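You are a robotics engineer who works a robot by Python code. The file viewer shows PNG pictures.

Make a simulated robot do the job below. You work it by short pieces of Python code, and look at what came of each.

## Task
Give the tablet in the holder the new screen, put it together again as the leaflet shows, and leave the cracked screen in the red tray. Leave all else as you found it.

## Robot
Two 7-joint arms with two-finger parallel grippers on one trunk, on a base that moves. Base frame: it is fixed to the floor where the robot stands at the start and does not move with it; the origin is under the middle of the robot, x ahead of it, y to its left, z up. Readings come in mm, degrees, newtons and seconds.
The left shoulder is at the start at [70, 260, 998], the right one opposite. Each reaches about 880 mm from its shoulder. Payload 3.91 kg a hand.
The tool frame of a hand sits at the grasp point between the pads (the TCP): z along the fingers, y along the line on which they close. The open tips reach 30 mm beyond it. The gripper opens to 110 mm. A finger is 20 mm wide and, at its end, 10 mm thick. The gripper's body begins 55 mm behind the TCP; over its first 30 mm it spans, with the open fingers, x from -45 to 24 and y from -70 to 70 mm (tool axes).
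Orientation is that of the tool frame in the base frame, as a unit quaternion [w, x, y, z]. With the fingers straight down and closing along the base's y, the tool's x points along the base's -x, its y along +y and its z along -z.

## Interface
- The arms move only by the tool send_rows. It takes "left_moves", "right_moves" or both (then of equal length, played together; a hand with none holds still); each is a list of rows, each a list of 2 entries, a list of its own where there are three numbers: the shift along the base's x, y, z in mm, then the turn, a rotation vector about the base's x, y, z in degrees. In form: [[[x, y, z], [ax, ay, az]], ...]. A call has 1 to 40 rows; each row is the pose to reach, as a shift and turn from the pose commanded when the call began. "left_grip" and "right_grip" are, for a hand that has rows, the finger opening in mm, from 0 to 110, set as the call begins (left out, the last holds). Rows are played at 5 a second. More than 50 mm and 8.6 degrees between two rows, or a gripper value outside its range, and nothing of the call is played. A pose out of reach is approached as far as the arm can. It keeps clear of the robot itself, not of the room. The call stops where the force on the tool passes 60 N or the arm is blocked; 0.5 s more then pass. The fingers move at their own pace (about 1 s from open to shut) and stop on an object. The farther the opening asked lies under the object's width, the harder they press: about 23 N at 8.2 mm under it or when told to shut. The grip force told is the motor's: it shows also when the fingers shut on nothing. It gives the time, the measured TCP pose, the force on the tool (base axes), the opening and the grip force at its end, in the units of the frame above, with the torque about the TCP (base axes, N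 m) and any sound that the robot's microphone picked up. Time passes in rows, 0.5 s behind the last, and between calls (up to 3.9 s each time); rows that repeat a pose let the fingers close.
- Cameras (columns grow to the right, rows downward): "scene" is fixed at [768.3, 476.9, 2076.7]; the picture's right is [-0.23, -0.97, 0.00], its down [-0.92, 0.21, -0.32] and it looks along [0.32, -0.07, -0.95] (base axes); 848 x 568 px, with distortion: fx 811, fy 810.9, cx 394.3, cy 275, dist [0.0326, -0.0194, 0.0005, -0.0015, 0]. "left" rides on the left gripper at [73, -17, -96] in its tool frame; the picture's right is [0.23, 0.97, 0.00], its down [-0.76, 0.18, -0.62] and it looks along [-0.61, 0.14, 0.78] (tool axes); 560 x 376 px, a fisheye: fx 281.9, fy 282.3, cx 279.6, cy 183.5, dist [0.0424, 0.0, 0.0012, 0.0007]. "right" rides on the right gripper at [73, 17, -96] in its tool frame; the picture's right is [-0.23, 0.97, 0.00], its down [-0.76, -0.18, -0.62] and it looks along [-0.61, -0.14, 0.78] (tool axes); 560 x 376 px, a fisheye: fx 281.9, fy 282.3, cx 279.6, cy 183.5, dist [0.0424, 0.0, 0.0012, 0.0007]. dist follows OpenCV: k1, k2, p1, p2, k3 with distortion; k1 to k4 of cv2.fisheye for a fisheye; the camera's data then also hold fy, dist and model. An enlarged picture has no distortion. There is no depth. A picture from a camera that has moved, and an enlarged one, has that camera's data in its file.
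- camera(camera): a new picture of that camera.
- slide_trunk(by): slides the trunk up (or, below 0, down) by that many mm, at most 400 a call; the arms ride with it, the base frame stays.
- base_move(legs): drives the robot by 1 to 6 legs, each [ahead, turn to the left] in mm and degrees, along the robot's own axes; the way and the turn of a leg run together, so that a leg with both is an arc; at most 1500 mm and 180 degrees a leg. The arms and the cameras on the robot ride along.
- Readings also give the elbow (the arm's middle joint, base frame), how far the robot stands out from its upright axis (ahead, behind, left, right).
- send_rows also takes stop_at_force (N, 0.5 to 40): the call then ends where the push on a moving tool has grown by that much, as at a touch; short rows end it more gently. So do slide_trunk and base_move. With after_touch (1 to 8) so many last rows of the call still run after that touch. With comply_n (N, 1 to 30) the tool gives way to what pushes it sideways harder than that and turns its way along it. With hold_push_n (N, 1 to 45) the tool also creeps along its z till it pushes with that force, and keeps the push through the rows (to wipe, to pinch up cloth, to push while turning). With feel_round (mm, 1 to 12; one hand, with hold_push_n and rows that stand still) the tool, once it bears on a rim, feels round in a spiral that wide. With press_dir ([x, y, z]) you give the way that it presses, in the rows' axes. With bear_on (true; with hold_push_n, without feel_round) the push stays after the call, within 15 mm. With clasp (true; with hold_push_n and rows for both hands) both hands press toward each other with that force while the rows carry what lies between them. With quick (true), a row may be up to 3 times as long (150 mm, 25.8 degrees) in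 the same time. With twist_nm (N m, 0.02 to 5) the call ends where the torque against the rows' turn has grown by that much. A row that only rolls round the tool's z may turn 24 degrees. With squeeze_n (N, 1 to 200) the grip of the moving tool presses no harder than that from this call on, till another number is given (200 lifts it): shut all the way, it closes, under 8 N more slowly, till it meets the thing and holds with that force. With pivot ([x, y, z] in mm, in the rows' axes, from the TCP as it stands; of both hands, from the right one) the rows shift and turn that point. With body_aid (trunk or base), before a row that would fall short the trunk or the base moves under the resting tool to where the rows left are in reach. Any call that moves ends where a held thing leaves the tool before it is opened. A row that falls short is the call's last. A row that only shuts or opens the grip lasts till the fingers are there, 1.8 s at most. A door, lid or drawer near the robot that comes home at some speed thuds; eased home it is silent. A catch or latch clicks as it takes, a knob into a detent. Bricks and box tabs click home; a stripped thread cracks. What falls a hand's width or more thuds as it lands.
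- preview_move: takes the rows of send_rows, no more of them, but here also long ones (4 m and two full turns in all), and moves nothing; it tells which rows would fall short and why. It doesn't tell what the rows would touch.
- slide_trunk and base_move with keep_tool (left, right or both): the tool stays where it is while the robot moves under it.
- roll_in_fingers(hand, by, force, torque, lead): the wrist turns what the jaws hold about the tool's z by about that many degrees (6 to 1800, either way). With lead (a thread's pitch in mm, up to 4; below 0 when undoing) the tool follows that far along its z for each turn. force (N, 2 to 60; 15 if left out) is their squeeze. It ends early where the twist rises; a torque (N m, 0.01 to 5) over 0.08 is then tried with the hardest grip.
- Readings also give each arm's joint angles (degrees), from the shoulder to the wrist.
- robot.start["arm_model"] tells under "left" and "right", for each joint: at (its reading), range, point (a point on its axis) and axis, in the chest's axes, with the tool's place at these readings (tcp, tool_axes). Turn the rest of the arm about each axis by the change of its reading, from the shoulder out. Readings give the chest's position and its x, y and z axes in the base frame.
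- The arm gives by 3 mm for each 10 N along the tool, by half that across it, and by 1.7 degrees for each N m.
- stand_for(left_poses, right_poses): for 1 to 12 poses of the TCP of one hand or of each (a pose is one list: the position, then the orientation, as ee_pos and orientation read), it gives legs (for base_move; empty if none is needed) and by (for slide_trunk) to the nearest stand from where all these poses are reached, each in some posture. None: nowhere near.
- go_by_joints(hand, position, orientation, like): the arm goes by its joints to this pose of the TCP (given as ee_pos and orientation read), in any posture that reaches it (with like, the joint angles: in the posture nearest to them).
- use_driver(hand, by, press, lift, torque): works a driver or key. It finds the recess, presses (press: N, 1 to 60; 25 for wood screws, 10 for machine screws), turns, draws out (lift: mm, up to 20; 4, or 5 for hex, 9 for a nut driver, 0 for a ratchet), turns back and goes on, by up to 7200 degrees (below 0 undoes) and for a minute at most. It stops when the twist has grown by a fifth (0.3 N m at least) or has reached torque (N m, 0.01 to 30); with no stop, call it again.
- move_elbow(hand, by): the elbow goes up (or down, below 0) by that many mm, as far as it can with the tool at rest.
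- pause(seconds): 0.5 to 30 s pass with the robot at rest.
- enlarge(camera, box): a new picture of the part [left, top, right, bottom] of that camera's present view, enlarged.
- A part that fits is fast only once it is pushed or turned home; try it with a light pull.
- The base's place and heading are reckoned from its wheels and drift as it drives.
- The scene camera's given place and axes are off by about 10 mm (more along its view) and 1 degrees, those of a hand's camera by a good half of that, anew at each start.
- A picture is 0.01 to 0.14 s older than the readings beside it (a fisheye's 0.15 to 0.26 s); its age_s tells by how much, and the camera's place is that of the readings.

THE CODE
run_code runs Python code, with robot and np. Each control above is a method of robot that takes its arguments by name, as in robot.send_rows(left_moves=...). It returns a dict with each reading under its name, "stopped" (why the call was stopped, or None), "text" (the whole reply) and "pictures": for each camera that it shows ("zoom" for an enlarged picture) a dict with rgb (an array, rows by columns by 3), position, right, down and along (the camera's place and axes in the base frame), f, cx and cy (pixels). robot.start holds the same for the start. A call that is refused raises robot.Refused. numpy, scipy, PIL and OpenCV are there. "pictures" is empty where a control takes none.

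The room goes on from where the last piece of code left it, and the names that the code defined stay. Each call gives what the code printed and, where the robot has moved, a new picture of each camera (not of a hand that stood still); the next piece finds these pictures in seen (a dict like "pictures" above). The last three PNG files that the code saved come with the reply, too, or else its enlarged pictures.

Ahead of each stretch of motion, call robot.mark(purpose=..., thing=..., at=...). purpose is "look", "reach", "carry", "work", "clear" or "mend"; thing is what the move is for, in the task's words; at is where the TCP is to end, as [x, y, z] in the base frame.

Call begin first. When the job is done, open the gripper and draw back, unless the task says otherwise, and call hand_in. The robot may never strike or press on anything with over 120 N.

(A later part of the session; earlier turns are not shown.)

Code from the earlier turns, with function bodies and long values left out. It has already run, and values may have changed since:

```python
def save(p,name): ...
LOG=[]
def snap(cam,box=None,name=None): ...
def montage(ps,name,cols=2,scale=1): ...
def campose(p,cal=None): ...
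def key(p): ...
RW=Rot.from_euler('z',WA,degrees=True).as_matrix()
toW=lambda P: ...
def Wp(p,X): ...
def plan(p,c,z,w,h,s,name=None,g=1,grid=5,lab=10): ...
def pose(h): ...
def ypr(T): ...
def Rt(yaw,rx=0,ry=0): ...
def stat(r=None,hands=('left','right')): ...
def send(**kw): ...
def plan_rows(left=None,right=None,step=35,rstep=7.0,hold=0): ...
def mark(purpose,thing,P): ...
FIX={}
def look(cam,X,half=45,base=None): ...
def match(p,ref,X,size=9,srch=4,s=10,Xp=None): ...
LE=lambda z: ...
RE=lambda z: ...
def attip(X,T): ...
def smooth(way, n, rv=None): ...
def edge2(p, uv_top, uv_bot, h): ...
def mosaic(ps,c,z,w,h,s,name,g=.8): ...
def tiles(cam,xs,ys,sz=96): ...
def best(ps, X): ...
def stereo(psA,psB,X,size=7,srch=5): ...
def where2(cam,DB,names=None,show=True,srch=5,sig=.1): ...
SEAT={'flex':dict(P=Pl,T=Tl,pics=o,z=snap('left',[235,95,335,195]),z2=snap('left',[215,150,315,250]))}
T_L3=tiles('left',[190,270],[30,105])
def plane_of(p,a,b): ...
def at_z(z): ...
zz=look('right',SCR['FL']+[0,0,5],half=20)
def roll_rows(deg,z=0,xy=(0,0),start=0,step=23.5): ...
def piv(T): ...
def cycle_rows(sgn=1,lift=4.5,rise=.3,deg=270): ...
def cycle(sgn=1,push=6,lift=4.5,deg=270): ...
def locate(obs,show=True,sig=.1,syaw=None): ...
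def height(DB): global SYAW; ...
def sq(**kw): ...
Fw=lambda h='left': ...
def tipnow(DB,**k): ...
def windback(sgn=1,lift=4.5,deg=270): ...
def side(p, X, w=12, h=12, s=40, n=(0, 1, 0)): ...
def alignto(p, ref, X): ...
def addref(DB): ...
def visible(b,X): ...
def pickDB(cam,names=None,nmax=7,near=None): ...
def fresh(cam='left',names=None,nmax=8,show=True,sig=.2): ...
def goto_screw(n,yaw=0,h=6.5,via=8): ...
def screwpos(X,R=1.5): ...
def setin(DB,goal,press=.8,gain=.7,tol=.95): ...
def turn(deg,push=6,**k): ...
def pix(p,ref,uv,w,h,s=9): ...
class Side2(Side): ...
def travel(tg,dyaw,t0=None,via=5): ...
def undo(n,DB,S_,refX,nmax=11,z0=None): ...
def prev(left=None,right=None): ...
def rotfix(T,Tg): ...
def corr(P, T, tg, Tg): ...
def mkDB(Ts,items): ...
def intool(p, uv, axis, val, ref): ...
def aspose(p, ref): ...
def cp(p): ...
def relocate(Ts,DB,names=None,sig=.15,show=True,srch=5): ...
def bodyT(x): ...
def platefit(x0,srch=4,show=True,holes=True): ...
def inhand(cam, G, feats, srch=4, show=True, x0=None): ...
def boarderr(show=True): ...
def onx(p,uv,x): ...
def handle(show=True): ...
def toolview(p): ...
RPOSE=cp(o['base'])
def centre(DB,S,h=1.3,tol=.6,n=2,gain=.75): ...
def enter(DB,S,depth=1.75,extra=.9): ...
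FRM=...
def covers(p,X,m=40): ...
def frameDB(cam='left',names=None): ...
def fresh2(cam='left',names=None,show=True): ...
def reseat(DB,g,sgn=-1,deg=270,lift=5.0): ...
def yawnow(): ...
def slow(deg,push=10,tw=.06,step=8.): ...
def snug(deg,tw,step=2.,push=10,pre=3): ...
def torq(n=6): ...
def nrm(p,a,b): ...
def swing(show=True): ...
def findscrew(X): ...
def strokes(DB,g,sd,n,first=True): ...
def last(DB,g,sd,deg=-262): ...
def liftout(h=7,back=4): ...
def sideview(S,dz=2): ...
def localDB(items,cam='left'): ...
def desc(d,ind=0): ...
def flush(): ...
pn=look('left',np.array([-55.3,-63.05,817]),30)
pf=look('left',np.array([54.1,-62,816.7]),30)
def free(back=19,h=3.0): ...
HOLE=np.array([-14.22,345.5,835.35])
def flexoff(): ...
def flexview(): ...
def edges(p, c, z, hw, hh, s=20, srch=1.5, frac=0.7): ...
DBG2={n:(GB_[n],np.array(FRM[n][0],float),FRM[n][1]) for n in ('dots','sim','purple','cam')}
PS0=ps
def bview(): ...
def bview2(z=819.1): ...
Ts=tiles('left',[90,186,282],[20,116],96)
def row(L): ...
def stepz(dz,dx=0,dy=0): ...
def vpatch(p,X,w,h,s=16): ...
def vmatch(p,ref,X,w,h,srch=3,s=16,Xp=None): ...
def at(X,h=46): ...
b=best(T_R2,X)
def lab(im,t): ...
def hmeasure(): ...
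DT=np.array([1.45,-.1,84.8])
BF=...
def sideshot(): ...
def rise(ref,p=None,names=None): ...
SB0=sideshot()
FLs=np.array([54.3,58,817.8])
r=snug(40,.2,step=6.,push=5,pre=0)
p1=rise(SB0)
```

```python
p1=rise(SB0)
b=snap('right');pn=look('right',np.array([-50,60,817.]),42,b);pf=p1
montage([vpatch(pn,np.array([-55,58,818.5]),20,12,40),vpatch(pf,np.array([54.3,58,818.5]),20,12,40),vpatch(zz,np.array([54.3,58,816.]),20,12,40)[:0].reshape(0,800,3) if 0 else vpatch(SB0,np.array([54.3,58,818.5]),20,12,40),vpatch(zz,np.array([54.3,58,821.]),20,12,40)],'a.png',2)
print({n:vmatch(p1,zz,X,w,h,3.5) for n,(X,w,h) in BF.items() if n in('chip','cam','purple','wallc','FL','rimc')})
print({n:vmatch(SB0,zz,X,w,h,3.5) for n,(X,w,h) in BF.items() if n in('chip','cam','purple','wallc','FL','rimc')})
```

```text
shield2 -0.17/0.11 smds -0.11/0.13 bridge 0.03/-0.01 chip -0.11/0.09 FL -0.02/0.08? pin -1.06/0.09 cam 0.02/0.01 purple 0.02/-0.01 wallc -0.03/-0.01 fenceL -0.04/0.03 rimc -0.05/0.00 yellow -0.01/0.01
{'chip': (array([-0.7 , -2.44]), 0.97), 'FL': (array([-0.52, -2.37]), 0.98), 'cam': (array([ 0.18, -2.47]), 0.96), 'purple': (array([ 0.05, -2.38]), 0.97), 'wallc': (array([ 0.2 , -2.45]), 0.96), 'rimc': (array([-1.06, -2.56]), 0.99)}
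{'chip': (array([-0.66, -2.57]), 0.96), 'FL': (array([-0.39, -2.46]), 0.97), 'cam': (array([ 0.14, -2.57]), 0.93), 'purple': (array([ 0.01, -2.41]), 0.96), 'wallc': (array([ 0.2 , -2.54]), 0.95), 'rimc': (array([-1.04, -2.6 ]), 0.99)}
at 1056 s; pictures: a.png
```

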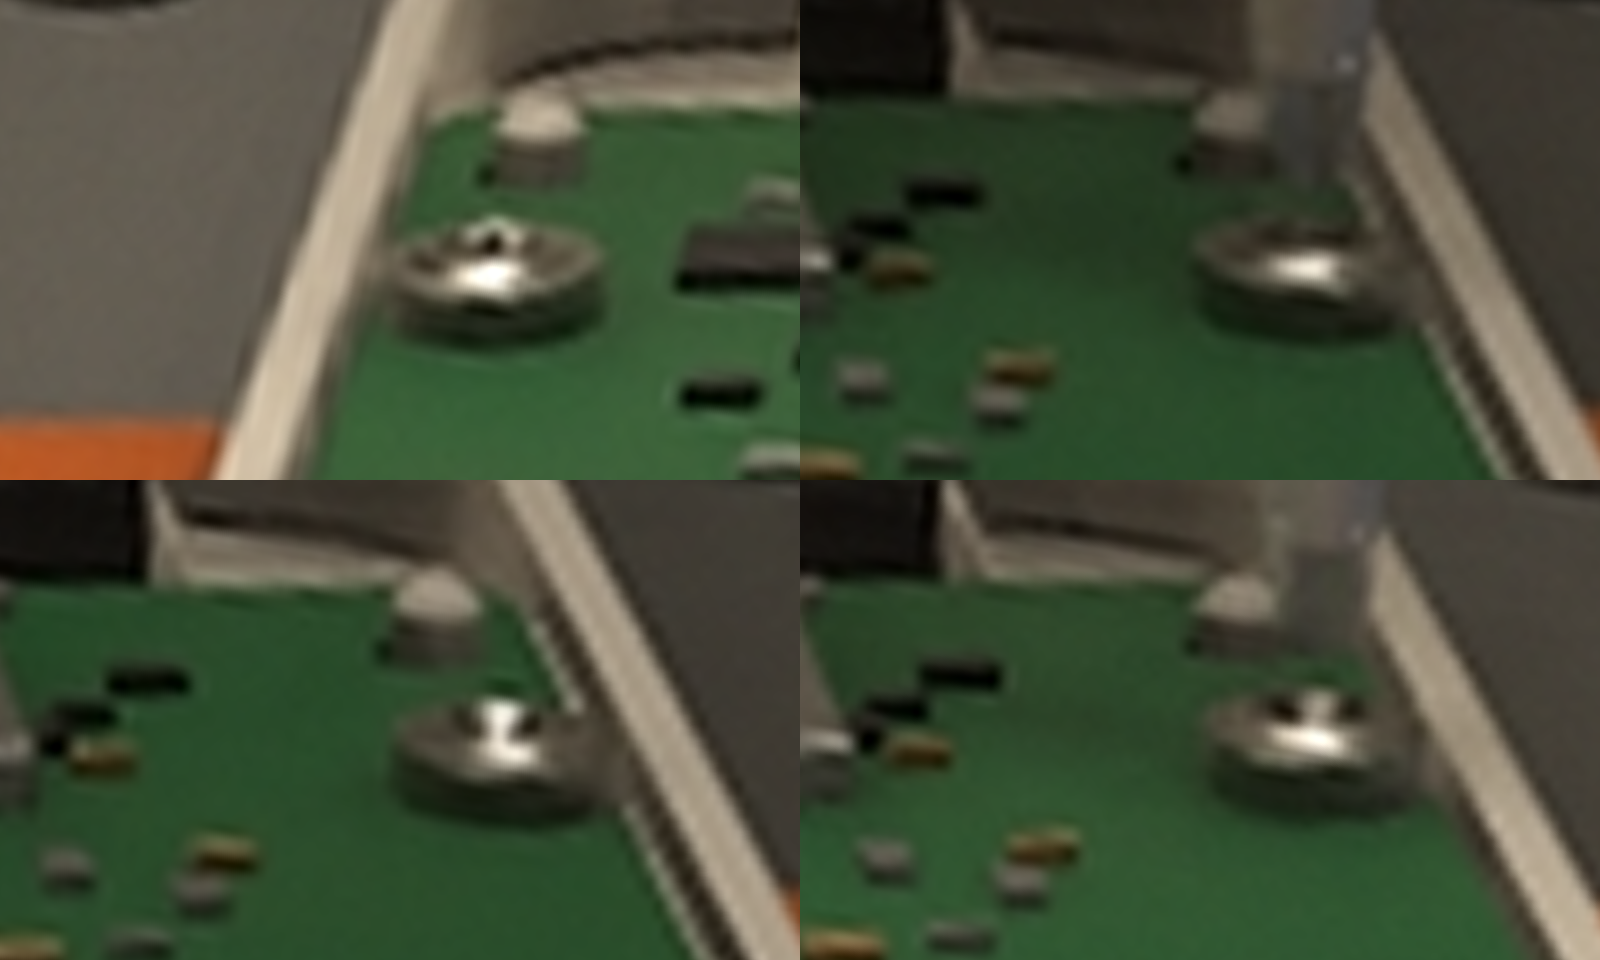

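```python
P,T,o=where2('left',DBG2,sig=.15);print(cp(o['base'])['position'],cp(PS0)['position'],cp(Ts[0])['position'])
TN=tiles('left',[130,226],[10,90],100)
pts={'smdA':((38.5,52,816.8),(8,8)),'smdB':((20,62,816.8),(8,8)),'chipc':((14,58,817.4),(6,6)),'smdC':((11.5,49,817),(6,6)),'pin':((54,70.5,818),(5,5)),'win':((37.5,38,815.1),(4,4)),'rim':((37,23,816),(5,5)),'flex':((-10.8,45.2,819.85),(10,11)),'bridge':((25.7,49.5,819.1),(4,22)),'FL':((54.3,58,817.6),(6,6))}
for n,(X,s) in pts.items():
    X=np.array(X,float);a=best(TN,X);out=[]
    for nm,ref in (('PS0',PS0),('Ts',best(Ts,X)),('old',best(T_L3,X)),('oldz',SEAT['bridge']['z'])):
        if (np.abs(Wp(ref,X)[0]-280)<255).all():
            u,c,Y=match(a,ref,X,s,2,s=16);out.append('%s %s %.2f'%(nm,(Y-X)[:2].round(2),c))
    print(n,' | '.join(out))
mosaic(TN,(25,55),816.5,70,80,11,'a.png')
```

```text
left TCP [ 54.65  57.44 903.91] ypr [-59.91  -0.46   0.2 ] tip [ 54.55  57.2  873.91] corr [-0.    0.02  0.06 -1.45 -0.11 -1.55] res [0.48 0.17 0.2 ]
  ncc {'sim': 0.91, 'purple': 0.87, 'cam': 0.94}
[   5.12  108.6  1001.14] [ 34.69 110.34 957.96] [  4.75  93.07 971.04]
smdA PS0 [-0.09  0.07] 0.74 | Ts [-0.01 -0.19] 0.76 | old [-0.7   0.46] 0.59 | oldz [-0.8   0.46] 0.60
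smdB PS0 [-0.13  0.18] 0.89 | Ts [-0.11 -0.21] 0.77 | old [-0.63  0.54] 0.90
chipc PS0 [-0.29  0.17] 0.89 | Ts [-0.19 -0.16] 0.83 | old [-0.71  0.58] 0.81
smdC PS0 [-0.26  0.16] 0.92 | Ts [-0.25 -0.19] 0.48 | old [-0.71  0.63] 0.92 | oldz [-0.7  0.6] 0.87
pin Ts [ 0.19 -0.11] 0.78 | old [-0.36 -0.06] 0.82
win PS0 [-1.39 -2.  ] 0.43 | Ts [ 0.08 -0.3 ] 0.71 | old [-1.37  1.91] 0.51 | oldz [ 0.89 -2.  ] 0.41
rim PS0 [-1.33 -1.59] 0.21 | Ts [-0.07 -0.34] 0.98 | old [-1.   -0.03] 0.78 | oldz [0.17 0.  ] 0.66
flex Ts [-0.13 -0.24] 0.96 | old [-1.44  0.5 ] 0.72
bridge PS0 [-1.19  1.1 ] 0.72 | Ts [2.   0.12] 0.72 | old [-0.89  1.21] 0.88 | oldz [-0.67  1.12] 0.87
FL Ts [-0.02 -0.29] 0.64 | old [-0.55 -0.  ] 0.71
at 1056 s; pictures: a.png
```

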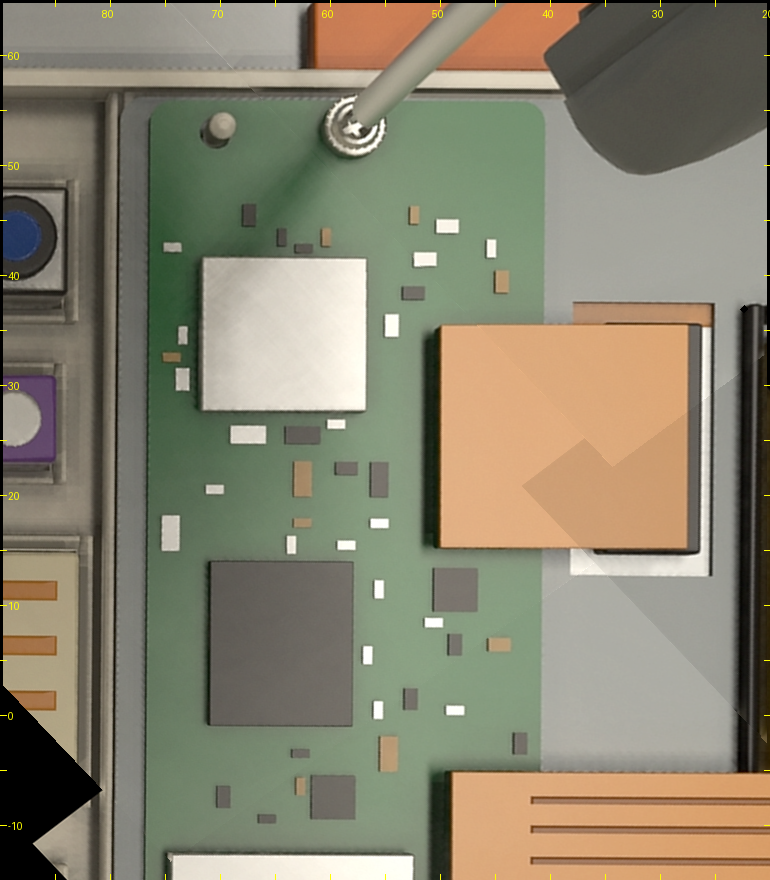

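```python
for yaw,rx in ((90,0),(90,10),(0,15),(0,25),(180,20),(45,15)):
    Tg=Rt(yaw,rx);print(yaw,rx);prev(right=[attip([25.7,42,830],Tg),attip([25.7,42,815],Tg)])
```

```text
90 0
right hand would fall short: row 1, 2 (row 1: the arm would meet the other arm; short by 61.0 mm and 5.0 degrees; no clear posture reaches the last pose from here; it does with the tool turned by [-18.0, -24.0, 0.0] degrees about the base axes; with body_aid the robot looks for a place from which the rows are in reach)

90 10
right hand would fall short: row 1, 2 (row 1: the arm would meet the other arm; short by 36.0 mm and 2.0 degrees; the last pose is in reach with the trunk moved by -400.0 mm; with body_aid the robot looks for a place from which the rows are in reach)

0 15
right hand would fall short: row 1, 2 (row 1: the arm would meet the other arm; short by 26.0 mm and 7.0 degrees; the last pose is in reach with the trunk moved by 150.0 mm; with body_aid the robot looks for a place from which the rows are in reach)

0 25
every row is in reach

180 20
right hand would fall short: row 1, 2 (row 1: the arm would meet the other arm; short by 11.0 mm and 3.0 degrees; the last pose is in reach with the trunk moved by -50.0 mm; with body_aid the robot looks for a place from which the rows are in reach)

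45 15
right hand would fall short: row 1, 2 (row 1: the arm would meet the other arm; short by 24.0 mm and 3.0 degrees; the last pose is in reach with the trunk moved by 150.0 mm; with body_aid the robot looks for a place from which the rows are in reach)
at 1056 s; pictures: scene
```

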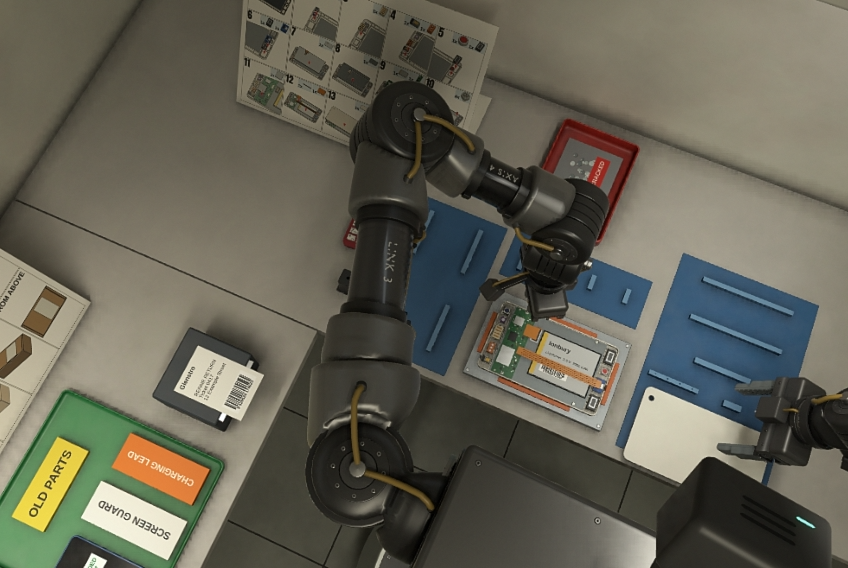

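```python
BF.update({'shieldN':((-27,52.8,817.3),26,4),'smdN':((-42,46,816.6),14,5),'pinN':((-55,71,818.3),4,3),'yel':(tuple(FRM['yellow'][0]),10,6),'dots':(tuple(FRM['dots'][0]),14,6),'NL':((-55.5,58,817.3),6,3)})
def sideshotN():
    b=snap('right');FIX[key(b)]=(np.eye(3),RPOSE['position']-toW(campose(b)[1]));return look('right',np.array([-35,58,817.]),42,b)
def riseN(ref):
    p=sideshotN();o={n:vmatch(p,ref,*BF[n],2.5) for n in ('shieldN','smdN','NL','pinN','yel','dots')};z0=np.mean([o[n][0][1] for n in('yel','dots')]);x0=np.mean([o[n][0][0] for n in('yel','dots')])
    print('  '+' '.join('%s %.2f/%.2f%s'%(n,v[0][0]-x0,v[0][1]-z0,'' if v[1]>.9 else '?') for n,v in o.items()));return p
SN0=sideshotN();NLs=np.array([-55.6,58,817.7])
P,T,D_=fresh2(show=False)
mark('mend','near-left screw',NLs+[0,0,88])
travel(NLs+[0,0,3.6],174-yawnow(),P+T@DT,via=3)
P,T,D_=fresh2();print('tip',P+T@DT);swing()
S0,pz=findscrew(NLs);_=riseN(SN0);_=rise(SB0)
montage([sideview(NLs+[0,0,.8],1),plan(pz,NLs[:2],817.7,14,14,32,None,.8,1,5)],'a.png',2)
```

```text
left TCP [-57.29  55.8  905.19] ypr [174.6    0.32   0.26] tip [-57.43  55.97 875.19] corr [ 0.03  0.02  0.28 -0.94 -0.24  1.01] res [0.14 0.22 0.15 0.04]
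  ncc {'dots': 0.73, 'yellow': 0.77, 'spkF': 0.98, 'spkN': 0.97, 'red': 0.17}
tip [-56.22  56.24 820.38]
  cap moved [0.01 0.03] 0.96
screw (0.37685173749923706, array([-55.72,  58.1 , 817.7 ])) (0.6054325103759766, array([-55.46,  58.18, 817.7 ]))
  shieldN 0.14/0.04 smdN -0.01/0.00 NL 0.02/0.01 pinN -0.69/-1.39? yel -0.02/0.01 dots 0.01/-0.01
  shield2 -0.15/0.15 smds -0.11/0.16 bridge -0.00/0.02 chip -0.09/0.12 FL 0.15/0.11 pin -0.38/0.13 cam 0.01/0.01 purple -0.00/-0.01 wallc -0.00/0.00 fenceL -0.02/0.04 rimc -0.04/0.03 yellow 0.30/0.04 shieldN -0.00/0.13 smdN -2.58/2.61 pinN -2.58/2.61? yel -2.58/2.61 dots 0.01/0.05 NL -2.58/2.61?
at 1059 s; pictures: scene, left, a.png
```

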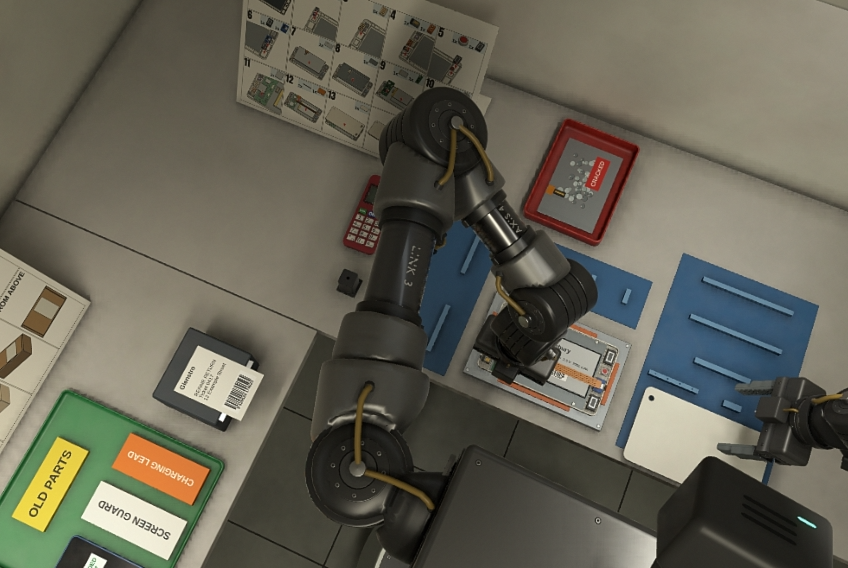

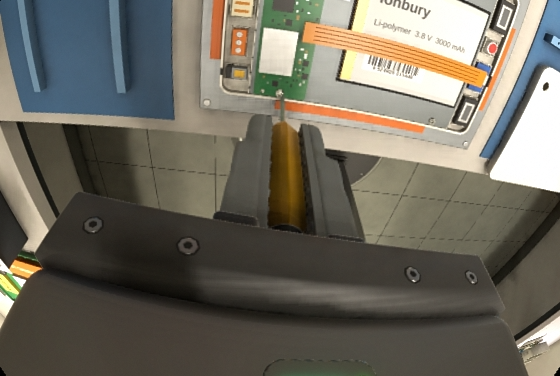

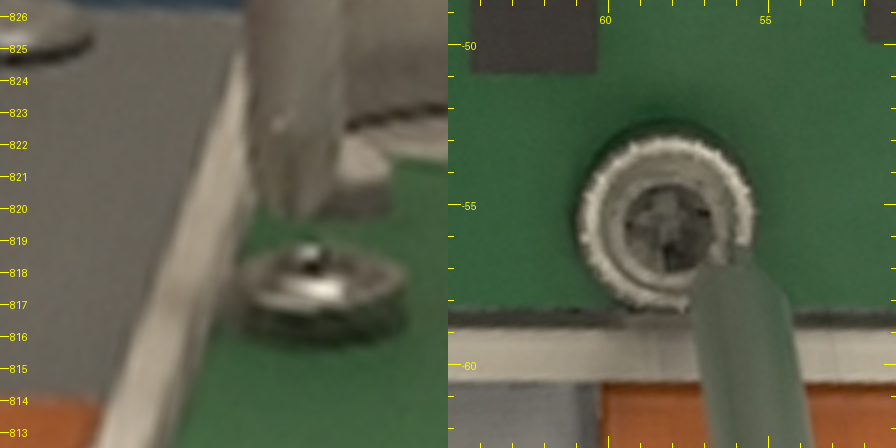

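```python
S=np.array([-55.5,58.15,817.7])
items=[('yellow',FRM['yellow'][0],8),('dots',FRM['dots'][0],8),('sh',(-13,53,818.2),8),('bar',(-26,-33,819.2),8),('bar2',(-26,2,819.2),8),('NR',(-55.6,-62.3,816.7),8),('rim',(-38,22,817),7)]
DB=localDB(items);print(list(DB))
t=centre(DB,S,h=1.3,n=3,tol=.5,gain=.65)
if np.hypot(*(t-S)[:2])<.7: t=enter(DB,S,depth=1.4)
montage([sideview(NLs+[0,0,.8],1)],'a.png',1)
```

```text
['yellow', 'dots', 'sh', 'bar', 'bar2', 'NR', 'rim']
  tip-screw [-0.64 -1.86  2.66]
  tip-screw [-0.15 -0.43  1.35]
  in: tip-screw [ 0.07  0.25 -0.12] F [ 1.57 -1.45  3.9 ]
at 1061 s; pictures: scene, a.png
```

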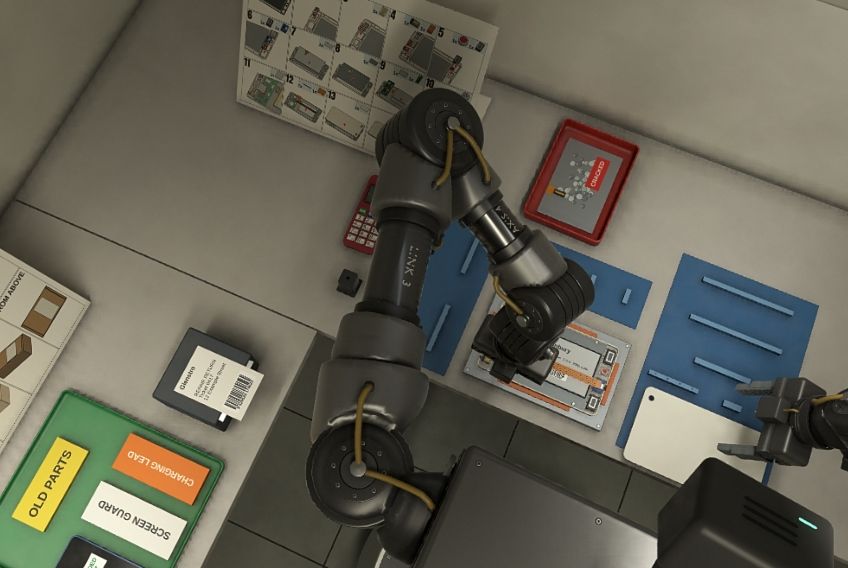

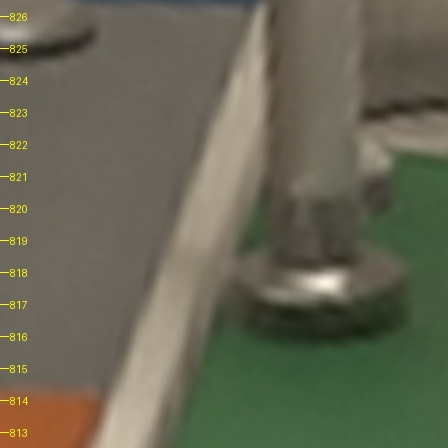

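```python
r=snug(12,.2,step=4.,push=7,pre=0);t=tipnow(DB);print(t-S);a=sideview(NLs+[0,0,.8],1)
if t[2]-S[2]<-.75:
    r=snug(125,.2,step=9.,push=7,pre=0);torq(4);swing();_=riseN(SN0);_=rise(SB0,names=['shield2','smds','chip','bridge','FL','cam','purple','wallc','rimc','yellow'])
montage([a,sideview(NLs+[0,0,.8],1)],'a.png',2)
```

```text
| snug turned -12.1 F [ 1.05 -1.59  6.2 ] M [-0.14, 0.04, -0.02] w 13.3 t 1062.4
[ 0.07  0.15 -0.33]
at 1062 s; pictures: scene, left, a.png
```

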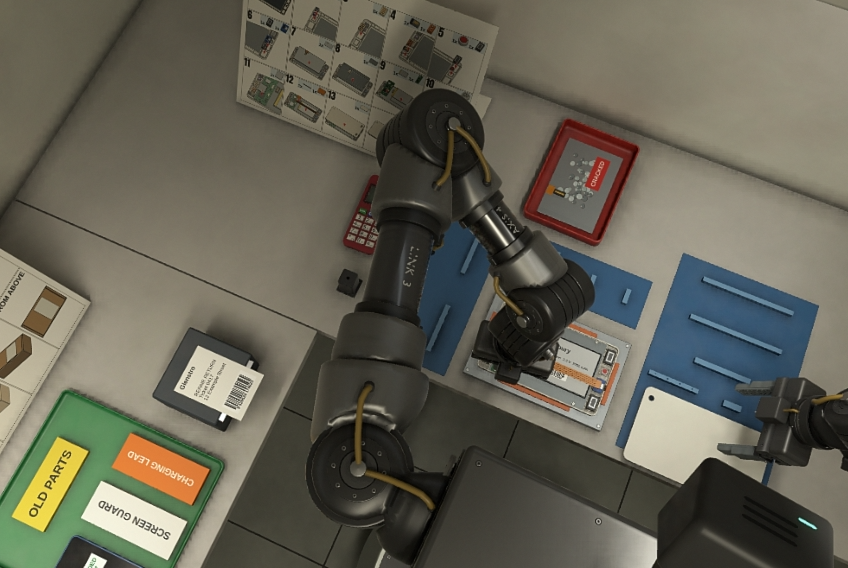

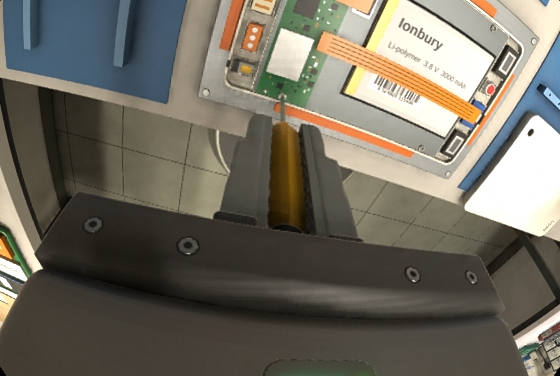

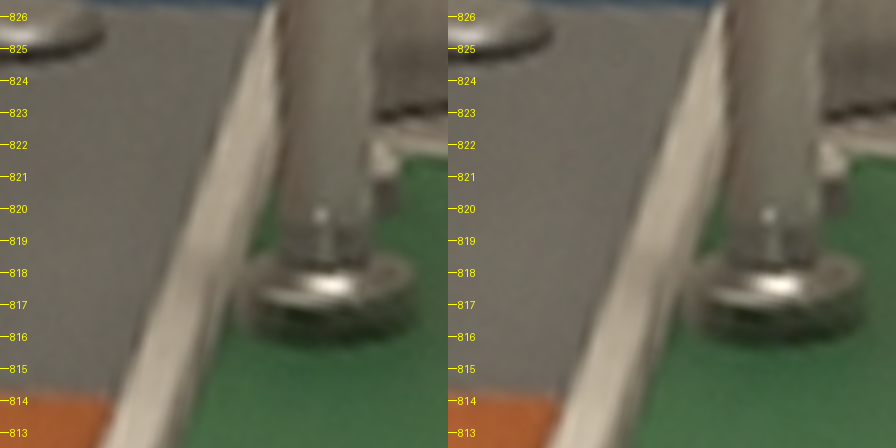

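```python
r=snug(125,.2,step=9.,push=7,pre=0);torq(4);swing();_=riseN(SN0)
NM=['shield2','smds','chip','bridge','FL','cam','purple','wallc','rimc','yellow'];_=rise(SB0,names=NM)
montage([sideview(NLs+[0,0,.8],1)],'a.png',1)
```

```text
| snug turned -124.7 F [0.08 0.56 8.8 ] M [0.1, 0.05, -0.04] w 13.3 t 1066.0
  Mz [ 0.   -0.02 -0.03 -0.02] mean [ 0.02  0.04 -0.02  8.35] t 1068.0
  cap moved [-0.07  0.  ] 0.95
  shieldN 0.15/0.08 smdN -0.03/0.05 NL 0.05/0.04 pinN -0.69/-1.77? yel 0.01/0.00 dots -0.01/0.00
  shield2 -0.07/0.15 smds -0.11/0.16 bridge -0.01/0.06 chip -0.06/0.11 FL 0.11/0.15 cam 0.01/0.00 purple -0.00/-0.01 wallc -0.00/0.00 rimc -0.07/0.08 yellow 0.24/0.08
at 1068 s; pictures: scene, left, a.png
```

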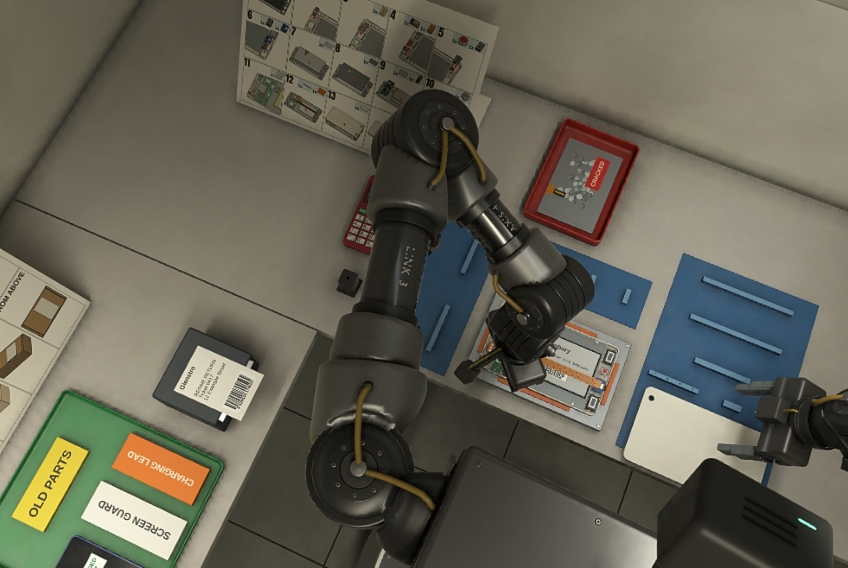

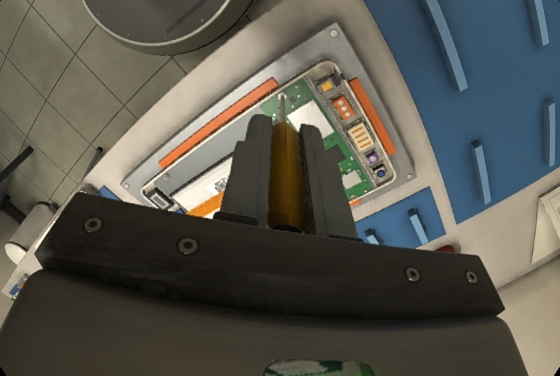

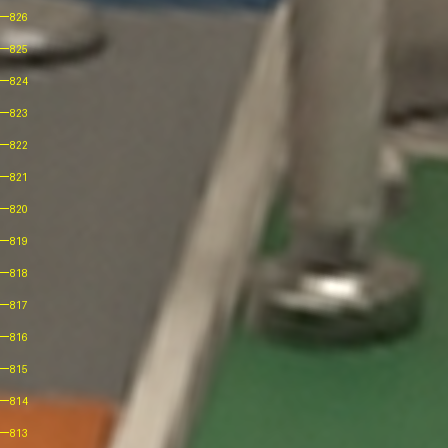

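```python
import inspect
P,T=pose('left');print(P,ypr(T),Fw())
mark('clear','screwdriver out of the near-left screw',P+[0,0,6])
free(-14,4.2)
S=np.array([-55.5,58.15,817.7])
im=sideview(S)
print(type(im))
stat()
print(rise(SB0,names=NM))
```

```text
[-52.99  58.17 901.8 ] [-48.82  -0.22   0.14] [-0.25  0.68  8.8 ]
  cap moved [-0.07 -0.01] 0.93
[ 0.44 -0.42 -0.7 ]
<class 'numpy.ndarray'>
left P [-53.52  57.53 906.6 ] ypr [-62.61  -0.17   0.28] F [ 0.44 -0.42 -0.7 ] M [-0.01 -0.01  0.04] w 13.3 gf 22.9 q [91, 20, -116, 136, -71, -17, 142]
right P [   3.64 -287.09  901.2 ] ypr [90.11 25.05  0.18] F [ 0.06 -0.58  0.2 ] M [-0.   -0.01  0.01] w 84.0 gf 0.0 q [81, 45, -105, 123, -51, -9, 69]
  shield2 -0.14/0.15 smds -0.17/0.15 bridge -0.04/0.06 chip -0.10/0.13 FL 0.08/0.12 cam -0.01/0.00 purple 0.03/0.01 wallc -0.03/-0.01 rimc -0.13/0.05 yellow -1.24/0.06
{'position': array([ 762.1, -113.7,  957.6]), 'right': array([-0.66,  0.74,  0.1 ]), 'down': array([0.4 , 0.24, 0.89]), 'along': array([ 0.63,  0.63, -0.45]), 'f': 1800.9, 'cx': 163.1, 'cy': -29.2, 'age_s': 0.213, 'rgb': array([[[85, 79, 72],
        [84, 80, 71],
        [85, 81, 72],
        ...,
        [28, 26, 21],
        [29, 27, 21],
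        [29, 27, 21]],

       [[86, 80, 73],
        [84, 79, 72],
        [87, 82, 74],
        ...,
        [29, 26, 21],
        [30, 26, 22],
        [30, 26, 22]],

       [[85, 79, 72],
        [84, 78, 71],
        [86, 81, 73],
        ...,
        [31, 28, 23],
        [29, 26, 22],
        [30, 26, 22]],

       ...,

       [[27, 26, 26],
        [29, 27, 26],
        [28, 26, 25],
        ...,
        [27, 26, 21],
        [26, 25, 20],
        [27, 26, 21]],

       [[27, 27, 25],
        [29, 28, 26],
        [29, 28, 27],
        ...,
        [27, 26, 22],
        [26, 25, 21],
        [27, 26, 22]],

       [[30, 29, 28],
        [28, 27, 26],
        [26, 25, 25],
        ...,
        [27, 25, 21],
        [26, 25, 21],
        [27, 24, 21]]], shape=(560, 560, 3), dtype=uint8), 'cam': 'right', 'P': array([838.4, -38.2, 901.2]), 'T': array([[-0.54, -0.81,  0.25],
       [-0.73,  0.59,  0.34],
       [-0.42,  0.  , -0.91]]), 'w': 84.0}
at 1070 s; pictures: scene, left, 4892_zoom.png, 4896_zoom.png, 4898_zoom.png
```

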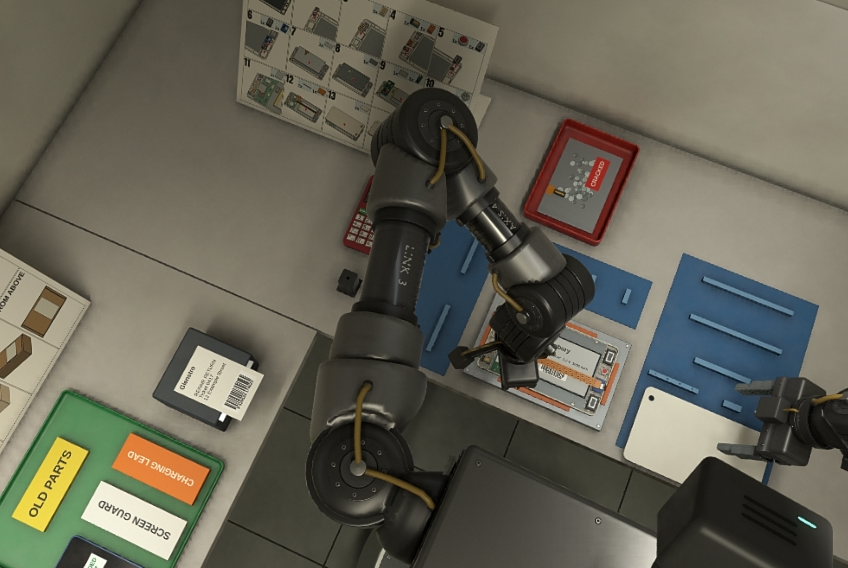

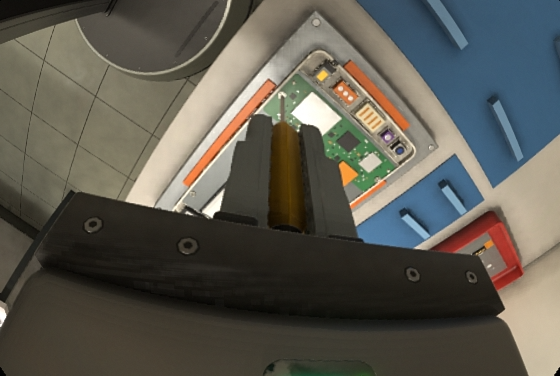

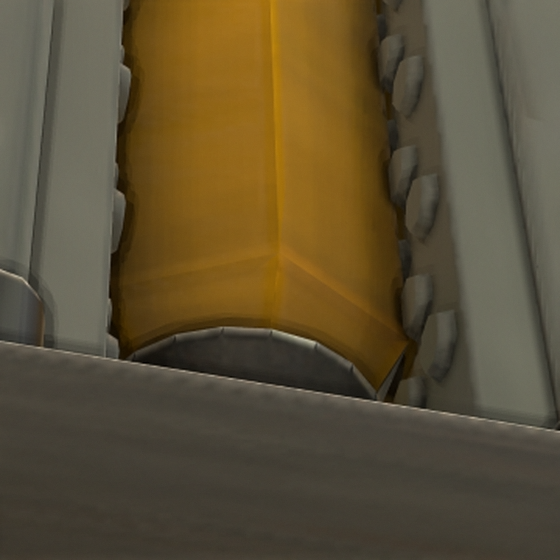

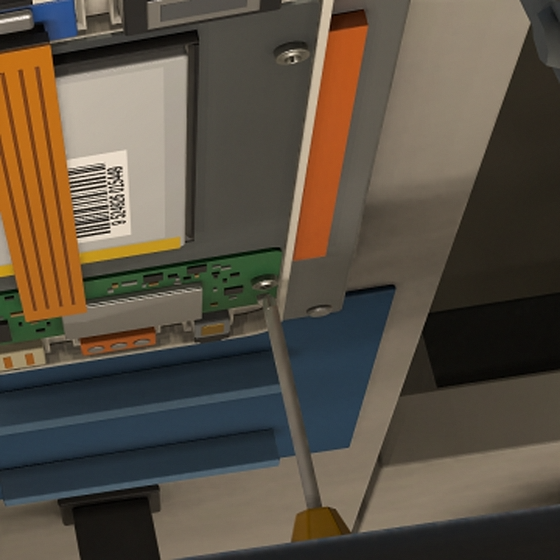

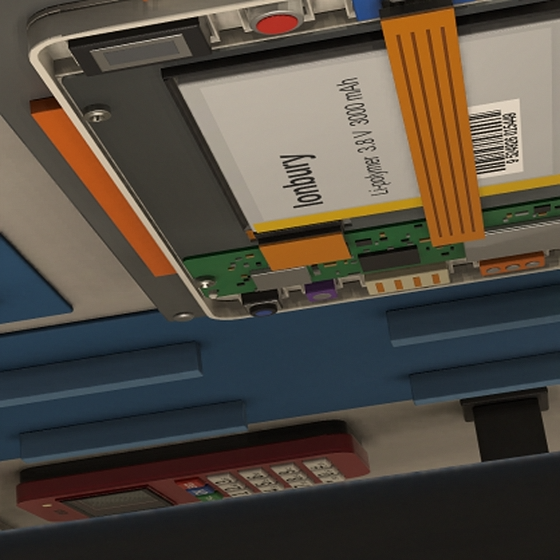

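```python
a=snap('scene',[235,55,345,145],'l1.png');b=snap('scene',[280,70,380,150],'l2.png');c=snap('scene',[235,0,500,150],'l3.png')
print(desc(DBG2))
```

```text
{dots: [<pic left tip [ 25.89  33.44 817.1 ] ypr [-90.14   0.05  -0.27] w 20.9>, [-24.   88.6 817.2], [8, 16]], sim: [<pic left tip [ 25.89  33.44 817.1 ] ypr [-90.14   0.05  -0.27] w 20.9>, [  4.   88.5 817.4], [12, 18]], purple: [<pic left tip [ 25.89  33.44 817.1 ] ypr [-90.14   0.05  -0.27] w 20.9>, [ 27.1  88.8 816.9], 7], cam: [<pic left tip [ 25.89  33.44 817.1 ] ypr [-90.14   0.05  -0.27] w 20.9>, [ 44.1  88.6 818.6], 8]}
at 1070 s; pictures: l1.png, l2.png, l3.png
```

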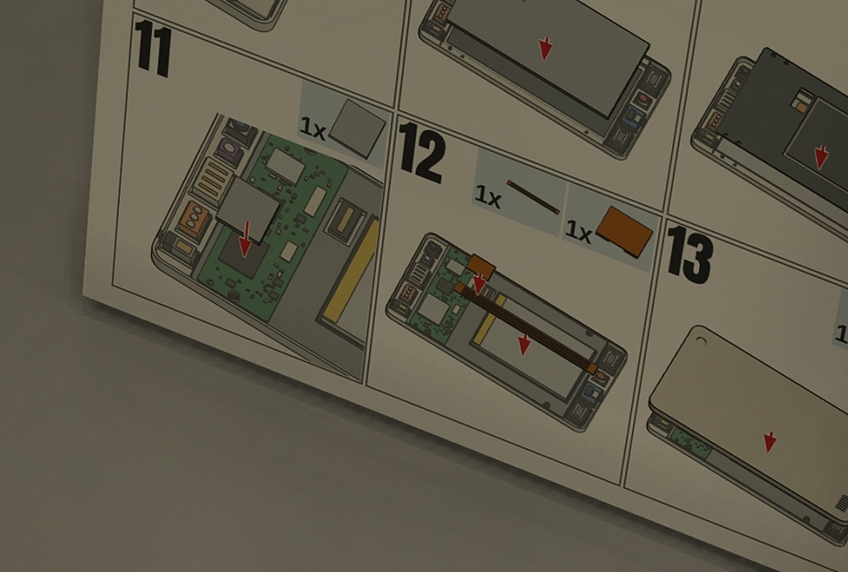

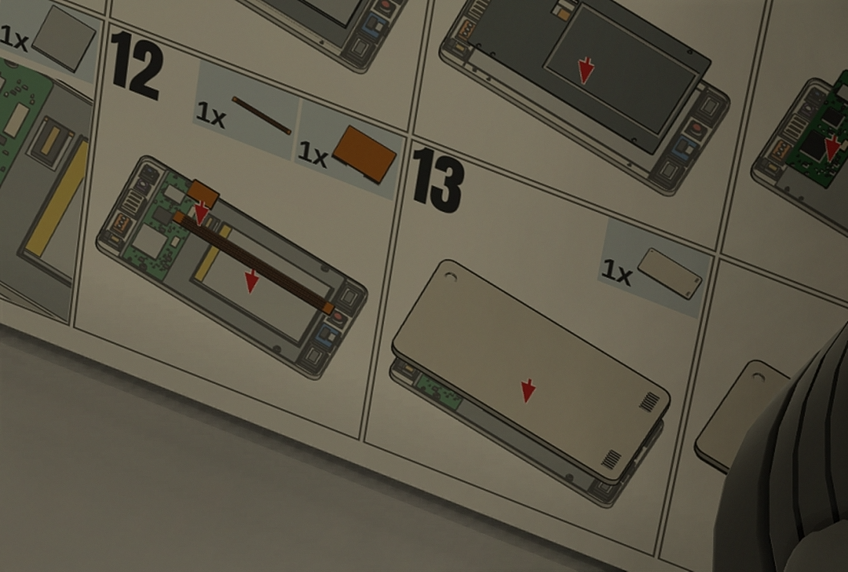

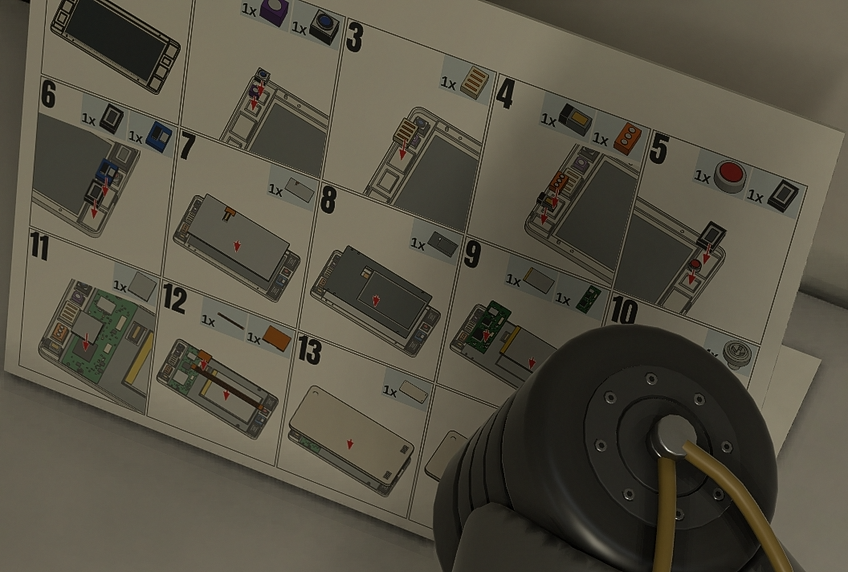

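```python
print(type(LOG),len(LOG),type(LOG[0]))
for i,r in enumerate(LOG):
    t=r['text'] if isinstance(r,dict) else r
    h=[l for l in t.split('\n') if 'heard' in l]
    if h:
        c=[l for l in t.split('\n') if l.startswith('clock')]
        try:
            lp=toW(r['left_ee_pos']);rp=toW(r['right_ee_pos'])
            print(i,c,h,'L',np.round(lp,0),np.round(np.array(r['left_ft_force'])@RW,1),'R',np.round(rp,0))
        except Exception as e: print(i,c,h)
```

```text
<class 'list'> 518 <class 'dict'>
11 ['clock: 34.1'] ['heard: pop'] L [ -2. 111. 847.] [ 6.3 29.6 -5.7] R [   3. -111.  849.]
24 ['clock: 64.0'] ['heard: pop'] L [-10.  33. 864.] [-0.1 -1.   0.1] R [ -1. -50. 848.]
28 ['clock: 70.8'] ['heard: pop'] L [ -9.  33. 858.] [ 0.6 -0.6 -0.5] R [ -1. -50. 848.]
439 ['clock: 961.7'] ['heard: snap'] L [-12.  42. 852.] [-0.9  2.6 13.9] R [   2. -286.  901.]
454 ['clock: 988.4'] ['heard: snap'] L [ 26.  39. 852.] [0.4 0.9 7.5] R [   2. -286.  902.]
455 ['clock: 990.0'] ['heard: pop'] L [ 23.  24. 877.] [-1.1  0.4 -0.3] R [   3. -286.  901.]
462 ['clock: 1005.1'] ['heard: snap'] L [ 27.  39. 852.] [ 1.9  2.3 14.4] R [   2. -287.  900.]
463 ['clock: 1007.0'] ['heard: pop'] L [ 24.  20. 873.] [0.  0.1 0.7] R [   3. -286.  902.]
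465 ['clock: 1009.8'] ['heard: snap'] L [ 27.  49. 851.] [-0.7  0.3  5.8] R [   2. -286.  902.]
479 ['clock: 1022.4'] ['heard: pop'] L [ 27.  50. 851.] [-0.4 -0.5  1.5] R [   3. -287.  901.]
at 1070 s; pictures: none, as the robot has not moved
```

```python
for rx in (0,8,15,25):
    T=Rt(90,rx);c=np.array([25.7,39,819.5]);low=T@np.array([10.,0,0]);low=low if low[2]<=0 else -low
    if rx==0: low=low*0
    X=c-low
    print(rx,np.round(X,1),np.round(attip(X,T)[0],1))
    prev(right=[attip(X+[0,-40,60],T),attip(X,T)])
```

```text
0 [ 25.7  39.  819.5] [ 25.7  39.  849.5]
right hand would fall short: row 1, 2 (row 1: the arm would meet the other arm; short by 27.0 mm and 2.0 degrees; no clear posture reaches the last pose from here; it does with the tool turned by [15.0, 2.0, 0.0] degrees about the base axes; with body_aid the robot looks for a place from which the rows are in reach)

8 [ 25.7  48.9 820.9] [ 25.7  44.7 850.6]
every row is in reach

15 [ 25.7  48.7 822.1] [ 25.7  40.9 851.1]
every row is in reach

25 [ 25.7  48.1 823.7] [ 25.7  35.4 850.9]
every row is in reach

at 1070 s; pictures: scene
```

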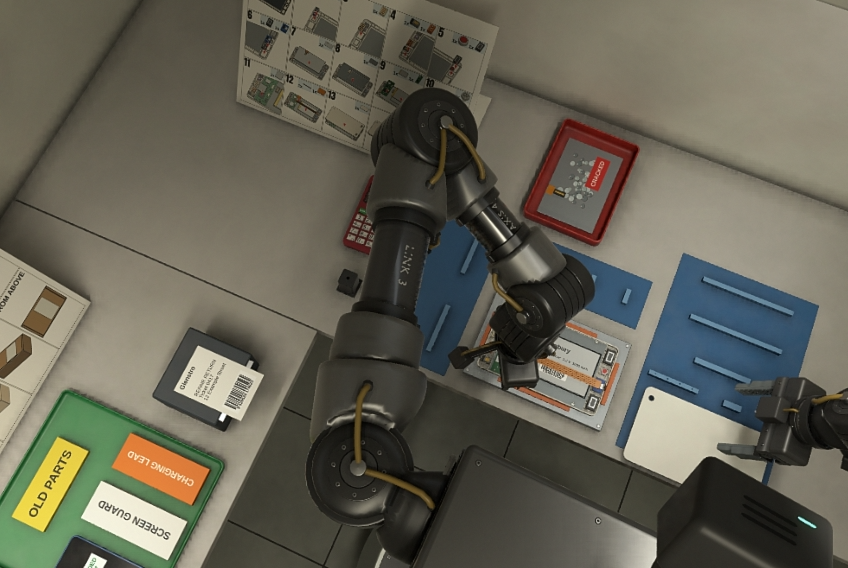

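```python
P,T=pose('left');Tg=Rt(180)
Pg=HOLE+[0,0,14]-Tg@DT
TR=Rt(90,6);XR=np.array([25.7,49.5,832.])
Lw=[(P+[1,12,22],Rt(292)),(Pg+[0,-40,8],Rt(195)),(Pg,Tg)]
Rw=[attip([22,10,846],Rt(90,8)),attip(XR,TR)]
kw=plan_rows(Lw,Rw,hold=1)
print(len(kw['left_moves']),robot.preview_move(**kw)['text'][:600])
```

```text
19 every row is in reach
at 1070 s; pictures: scene
```

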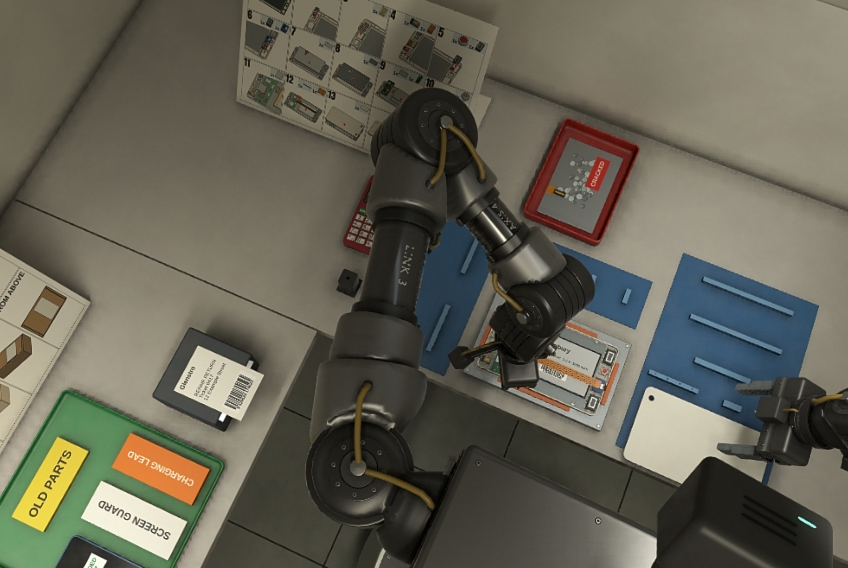

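```python
mark('reach','bridge cable',attip(XR,TR)[0])
r=send(**kw,right_grip=0)
pr=snap('right');a=look('right',np.array([25.6,30,819]),70)
save(a,'a.png')
```

```text
t 1074.0 stopped: None ["left joints allow a turn about the tool's z of: [130.0, -210.0]", "right joints allow a turn about the tool's z of: [90.0, -270.0]"]
left P [-14.13 348.72 933.  ] ypr [179.68  -0.14   0.07] F [-0.41 -0.8  -0.2 ] M [-0.01  0.01 -0.01] w 13.3 gf 23.0 q [100, 74, -117, 124, -74, -7, -40]
right P [ 27.66  44.82 863.5 ] ypr [90.09  6.25 -0.07] F [ 0.26 -0.18  0.  ] M [ 0.01 -0.06  0.01] w 0.0 gf 17.4 q [81, -21, -108, 72, -68, -4, 92]
at 1074 s; pictures: scene, right, left, a.png
```

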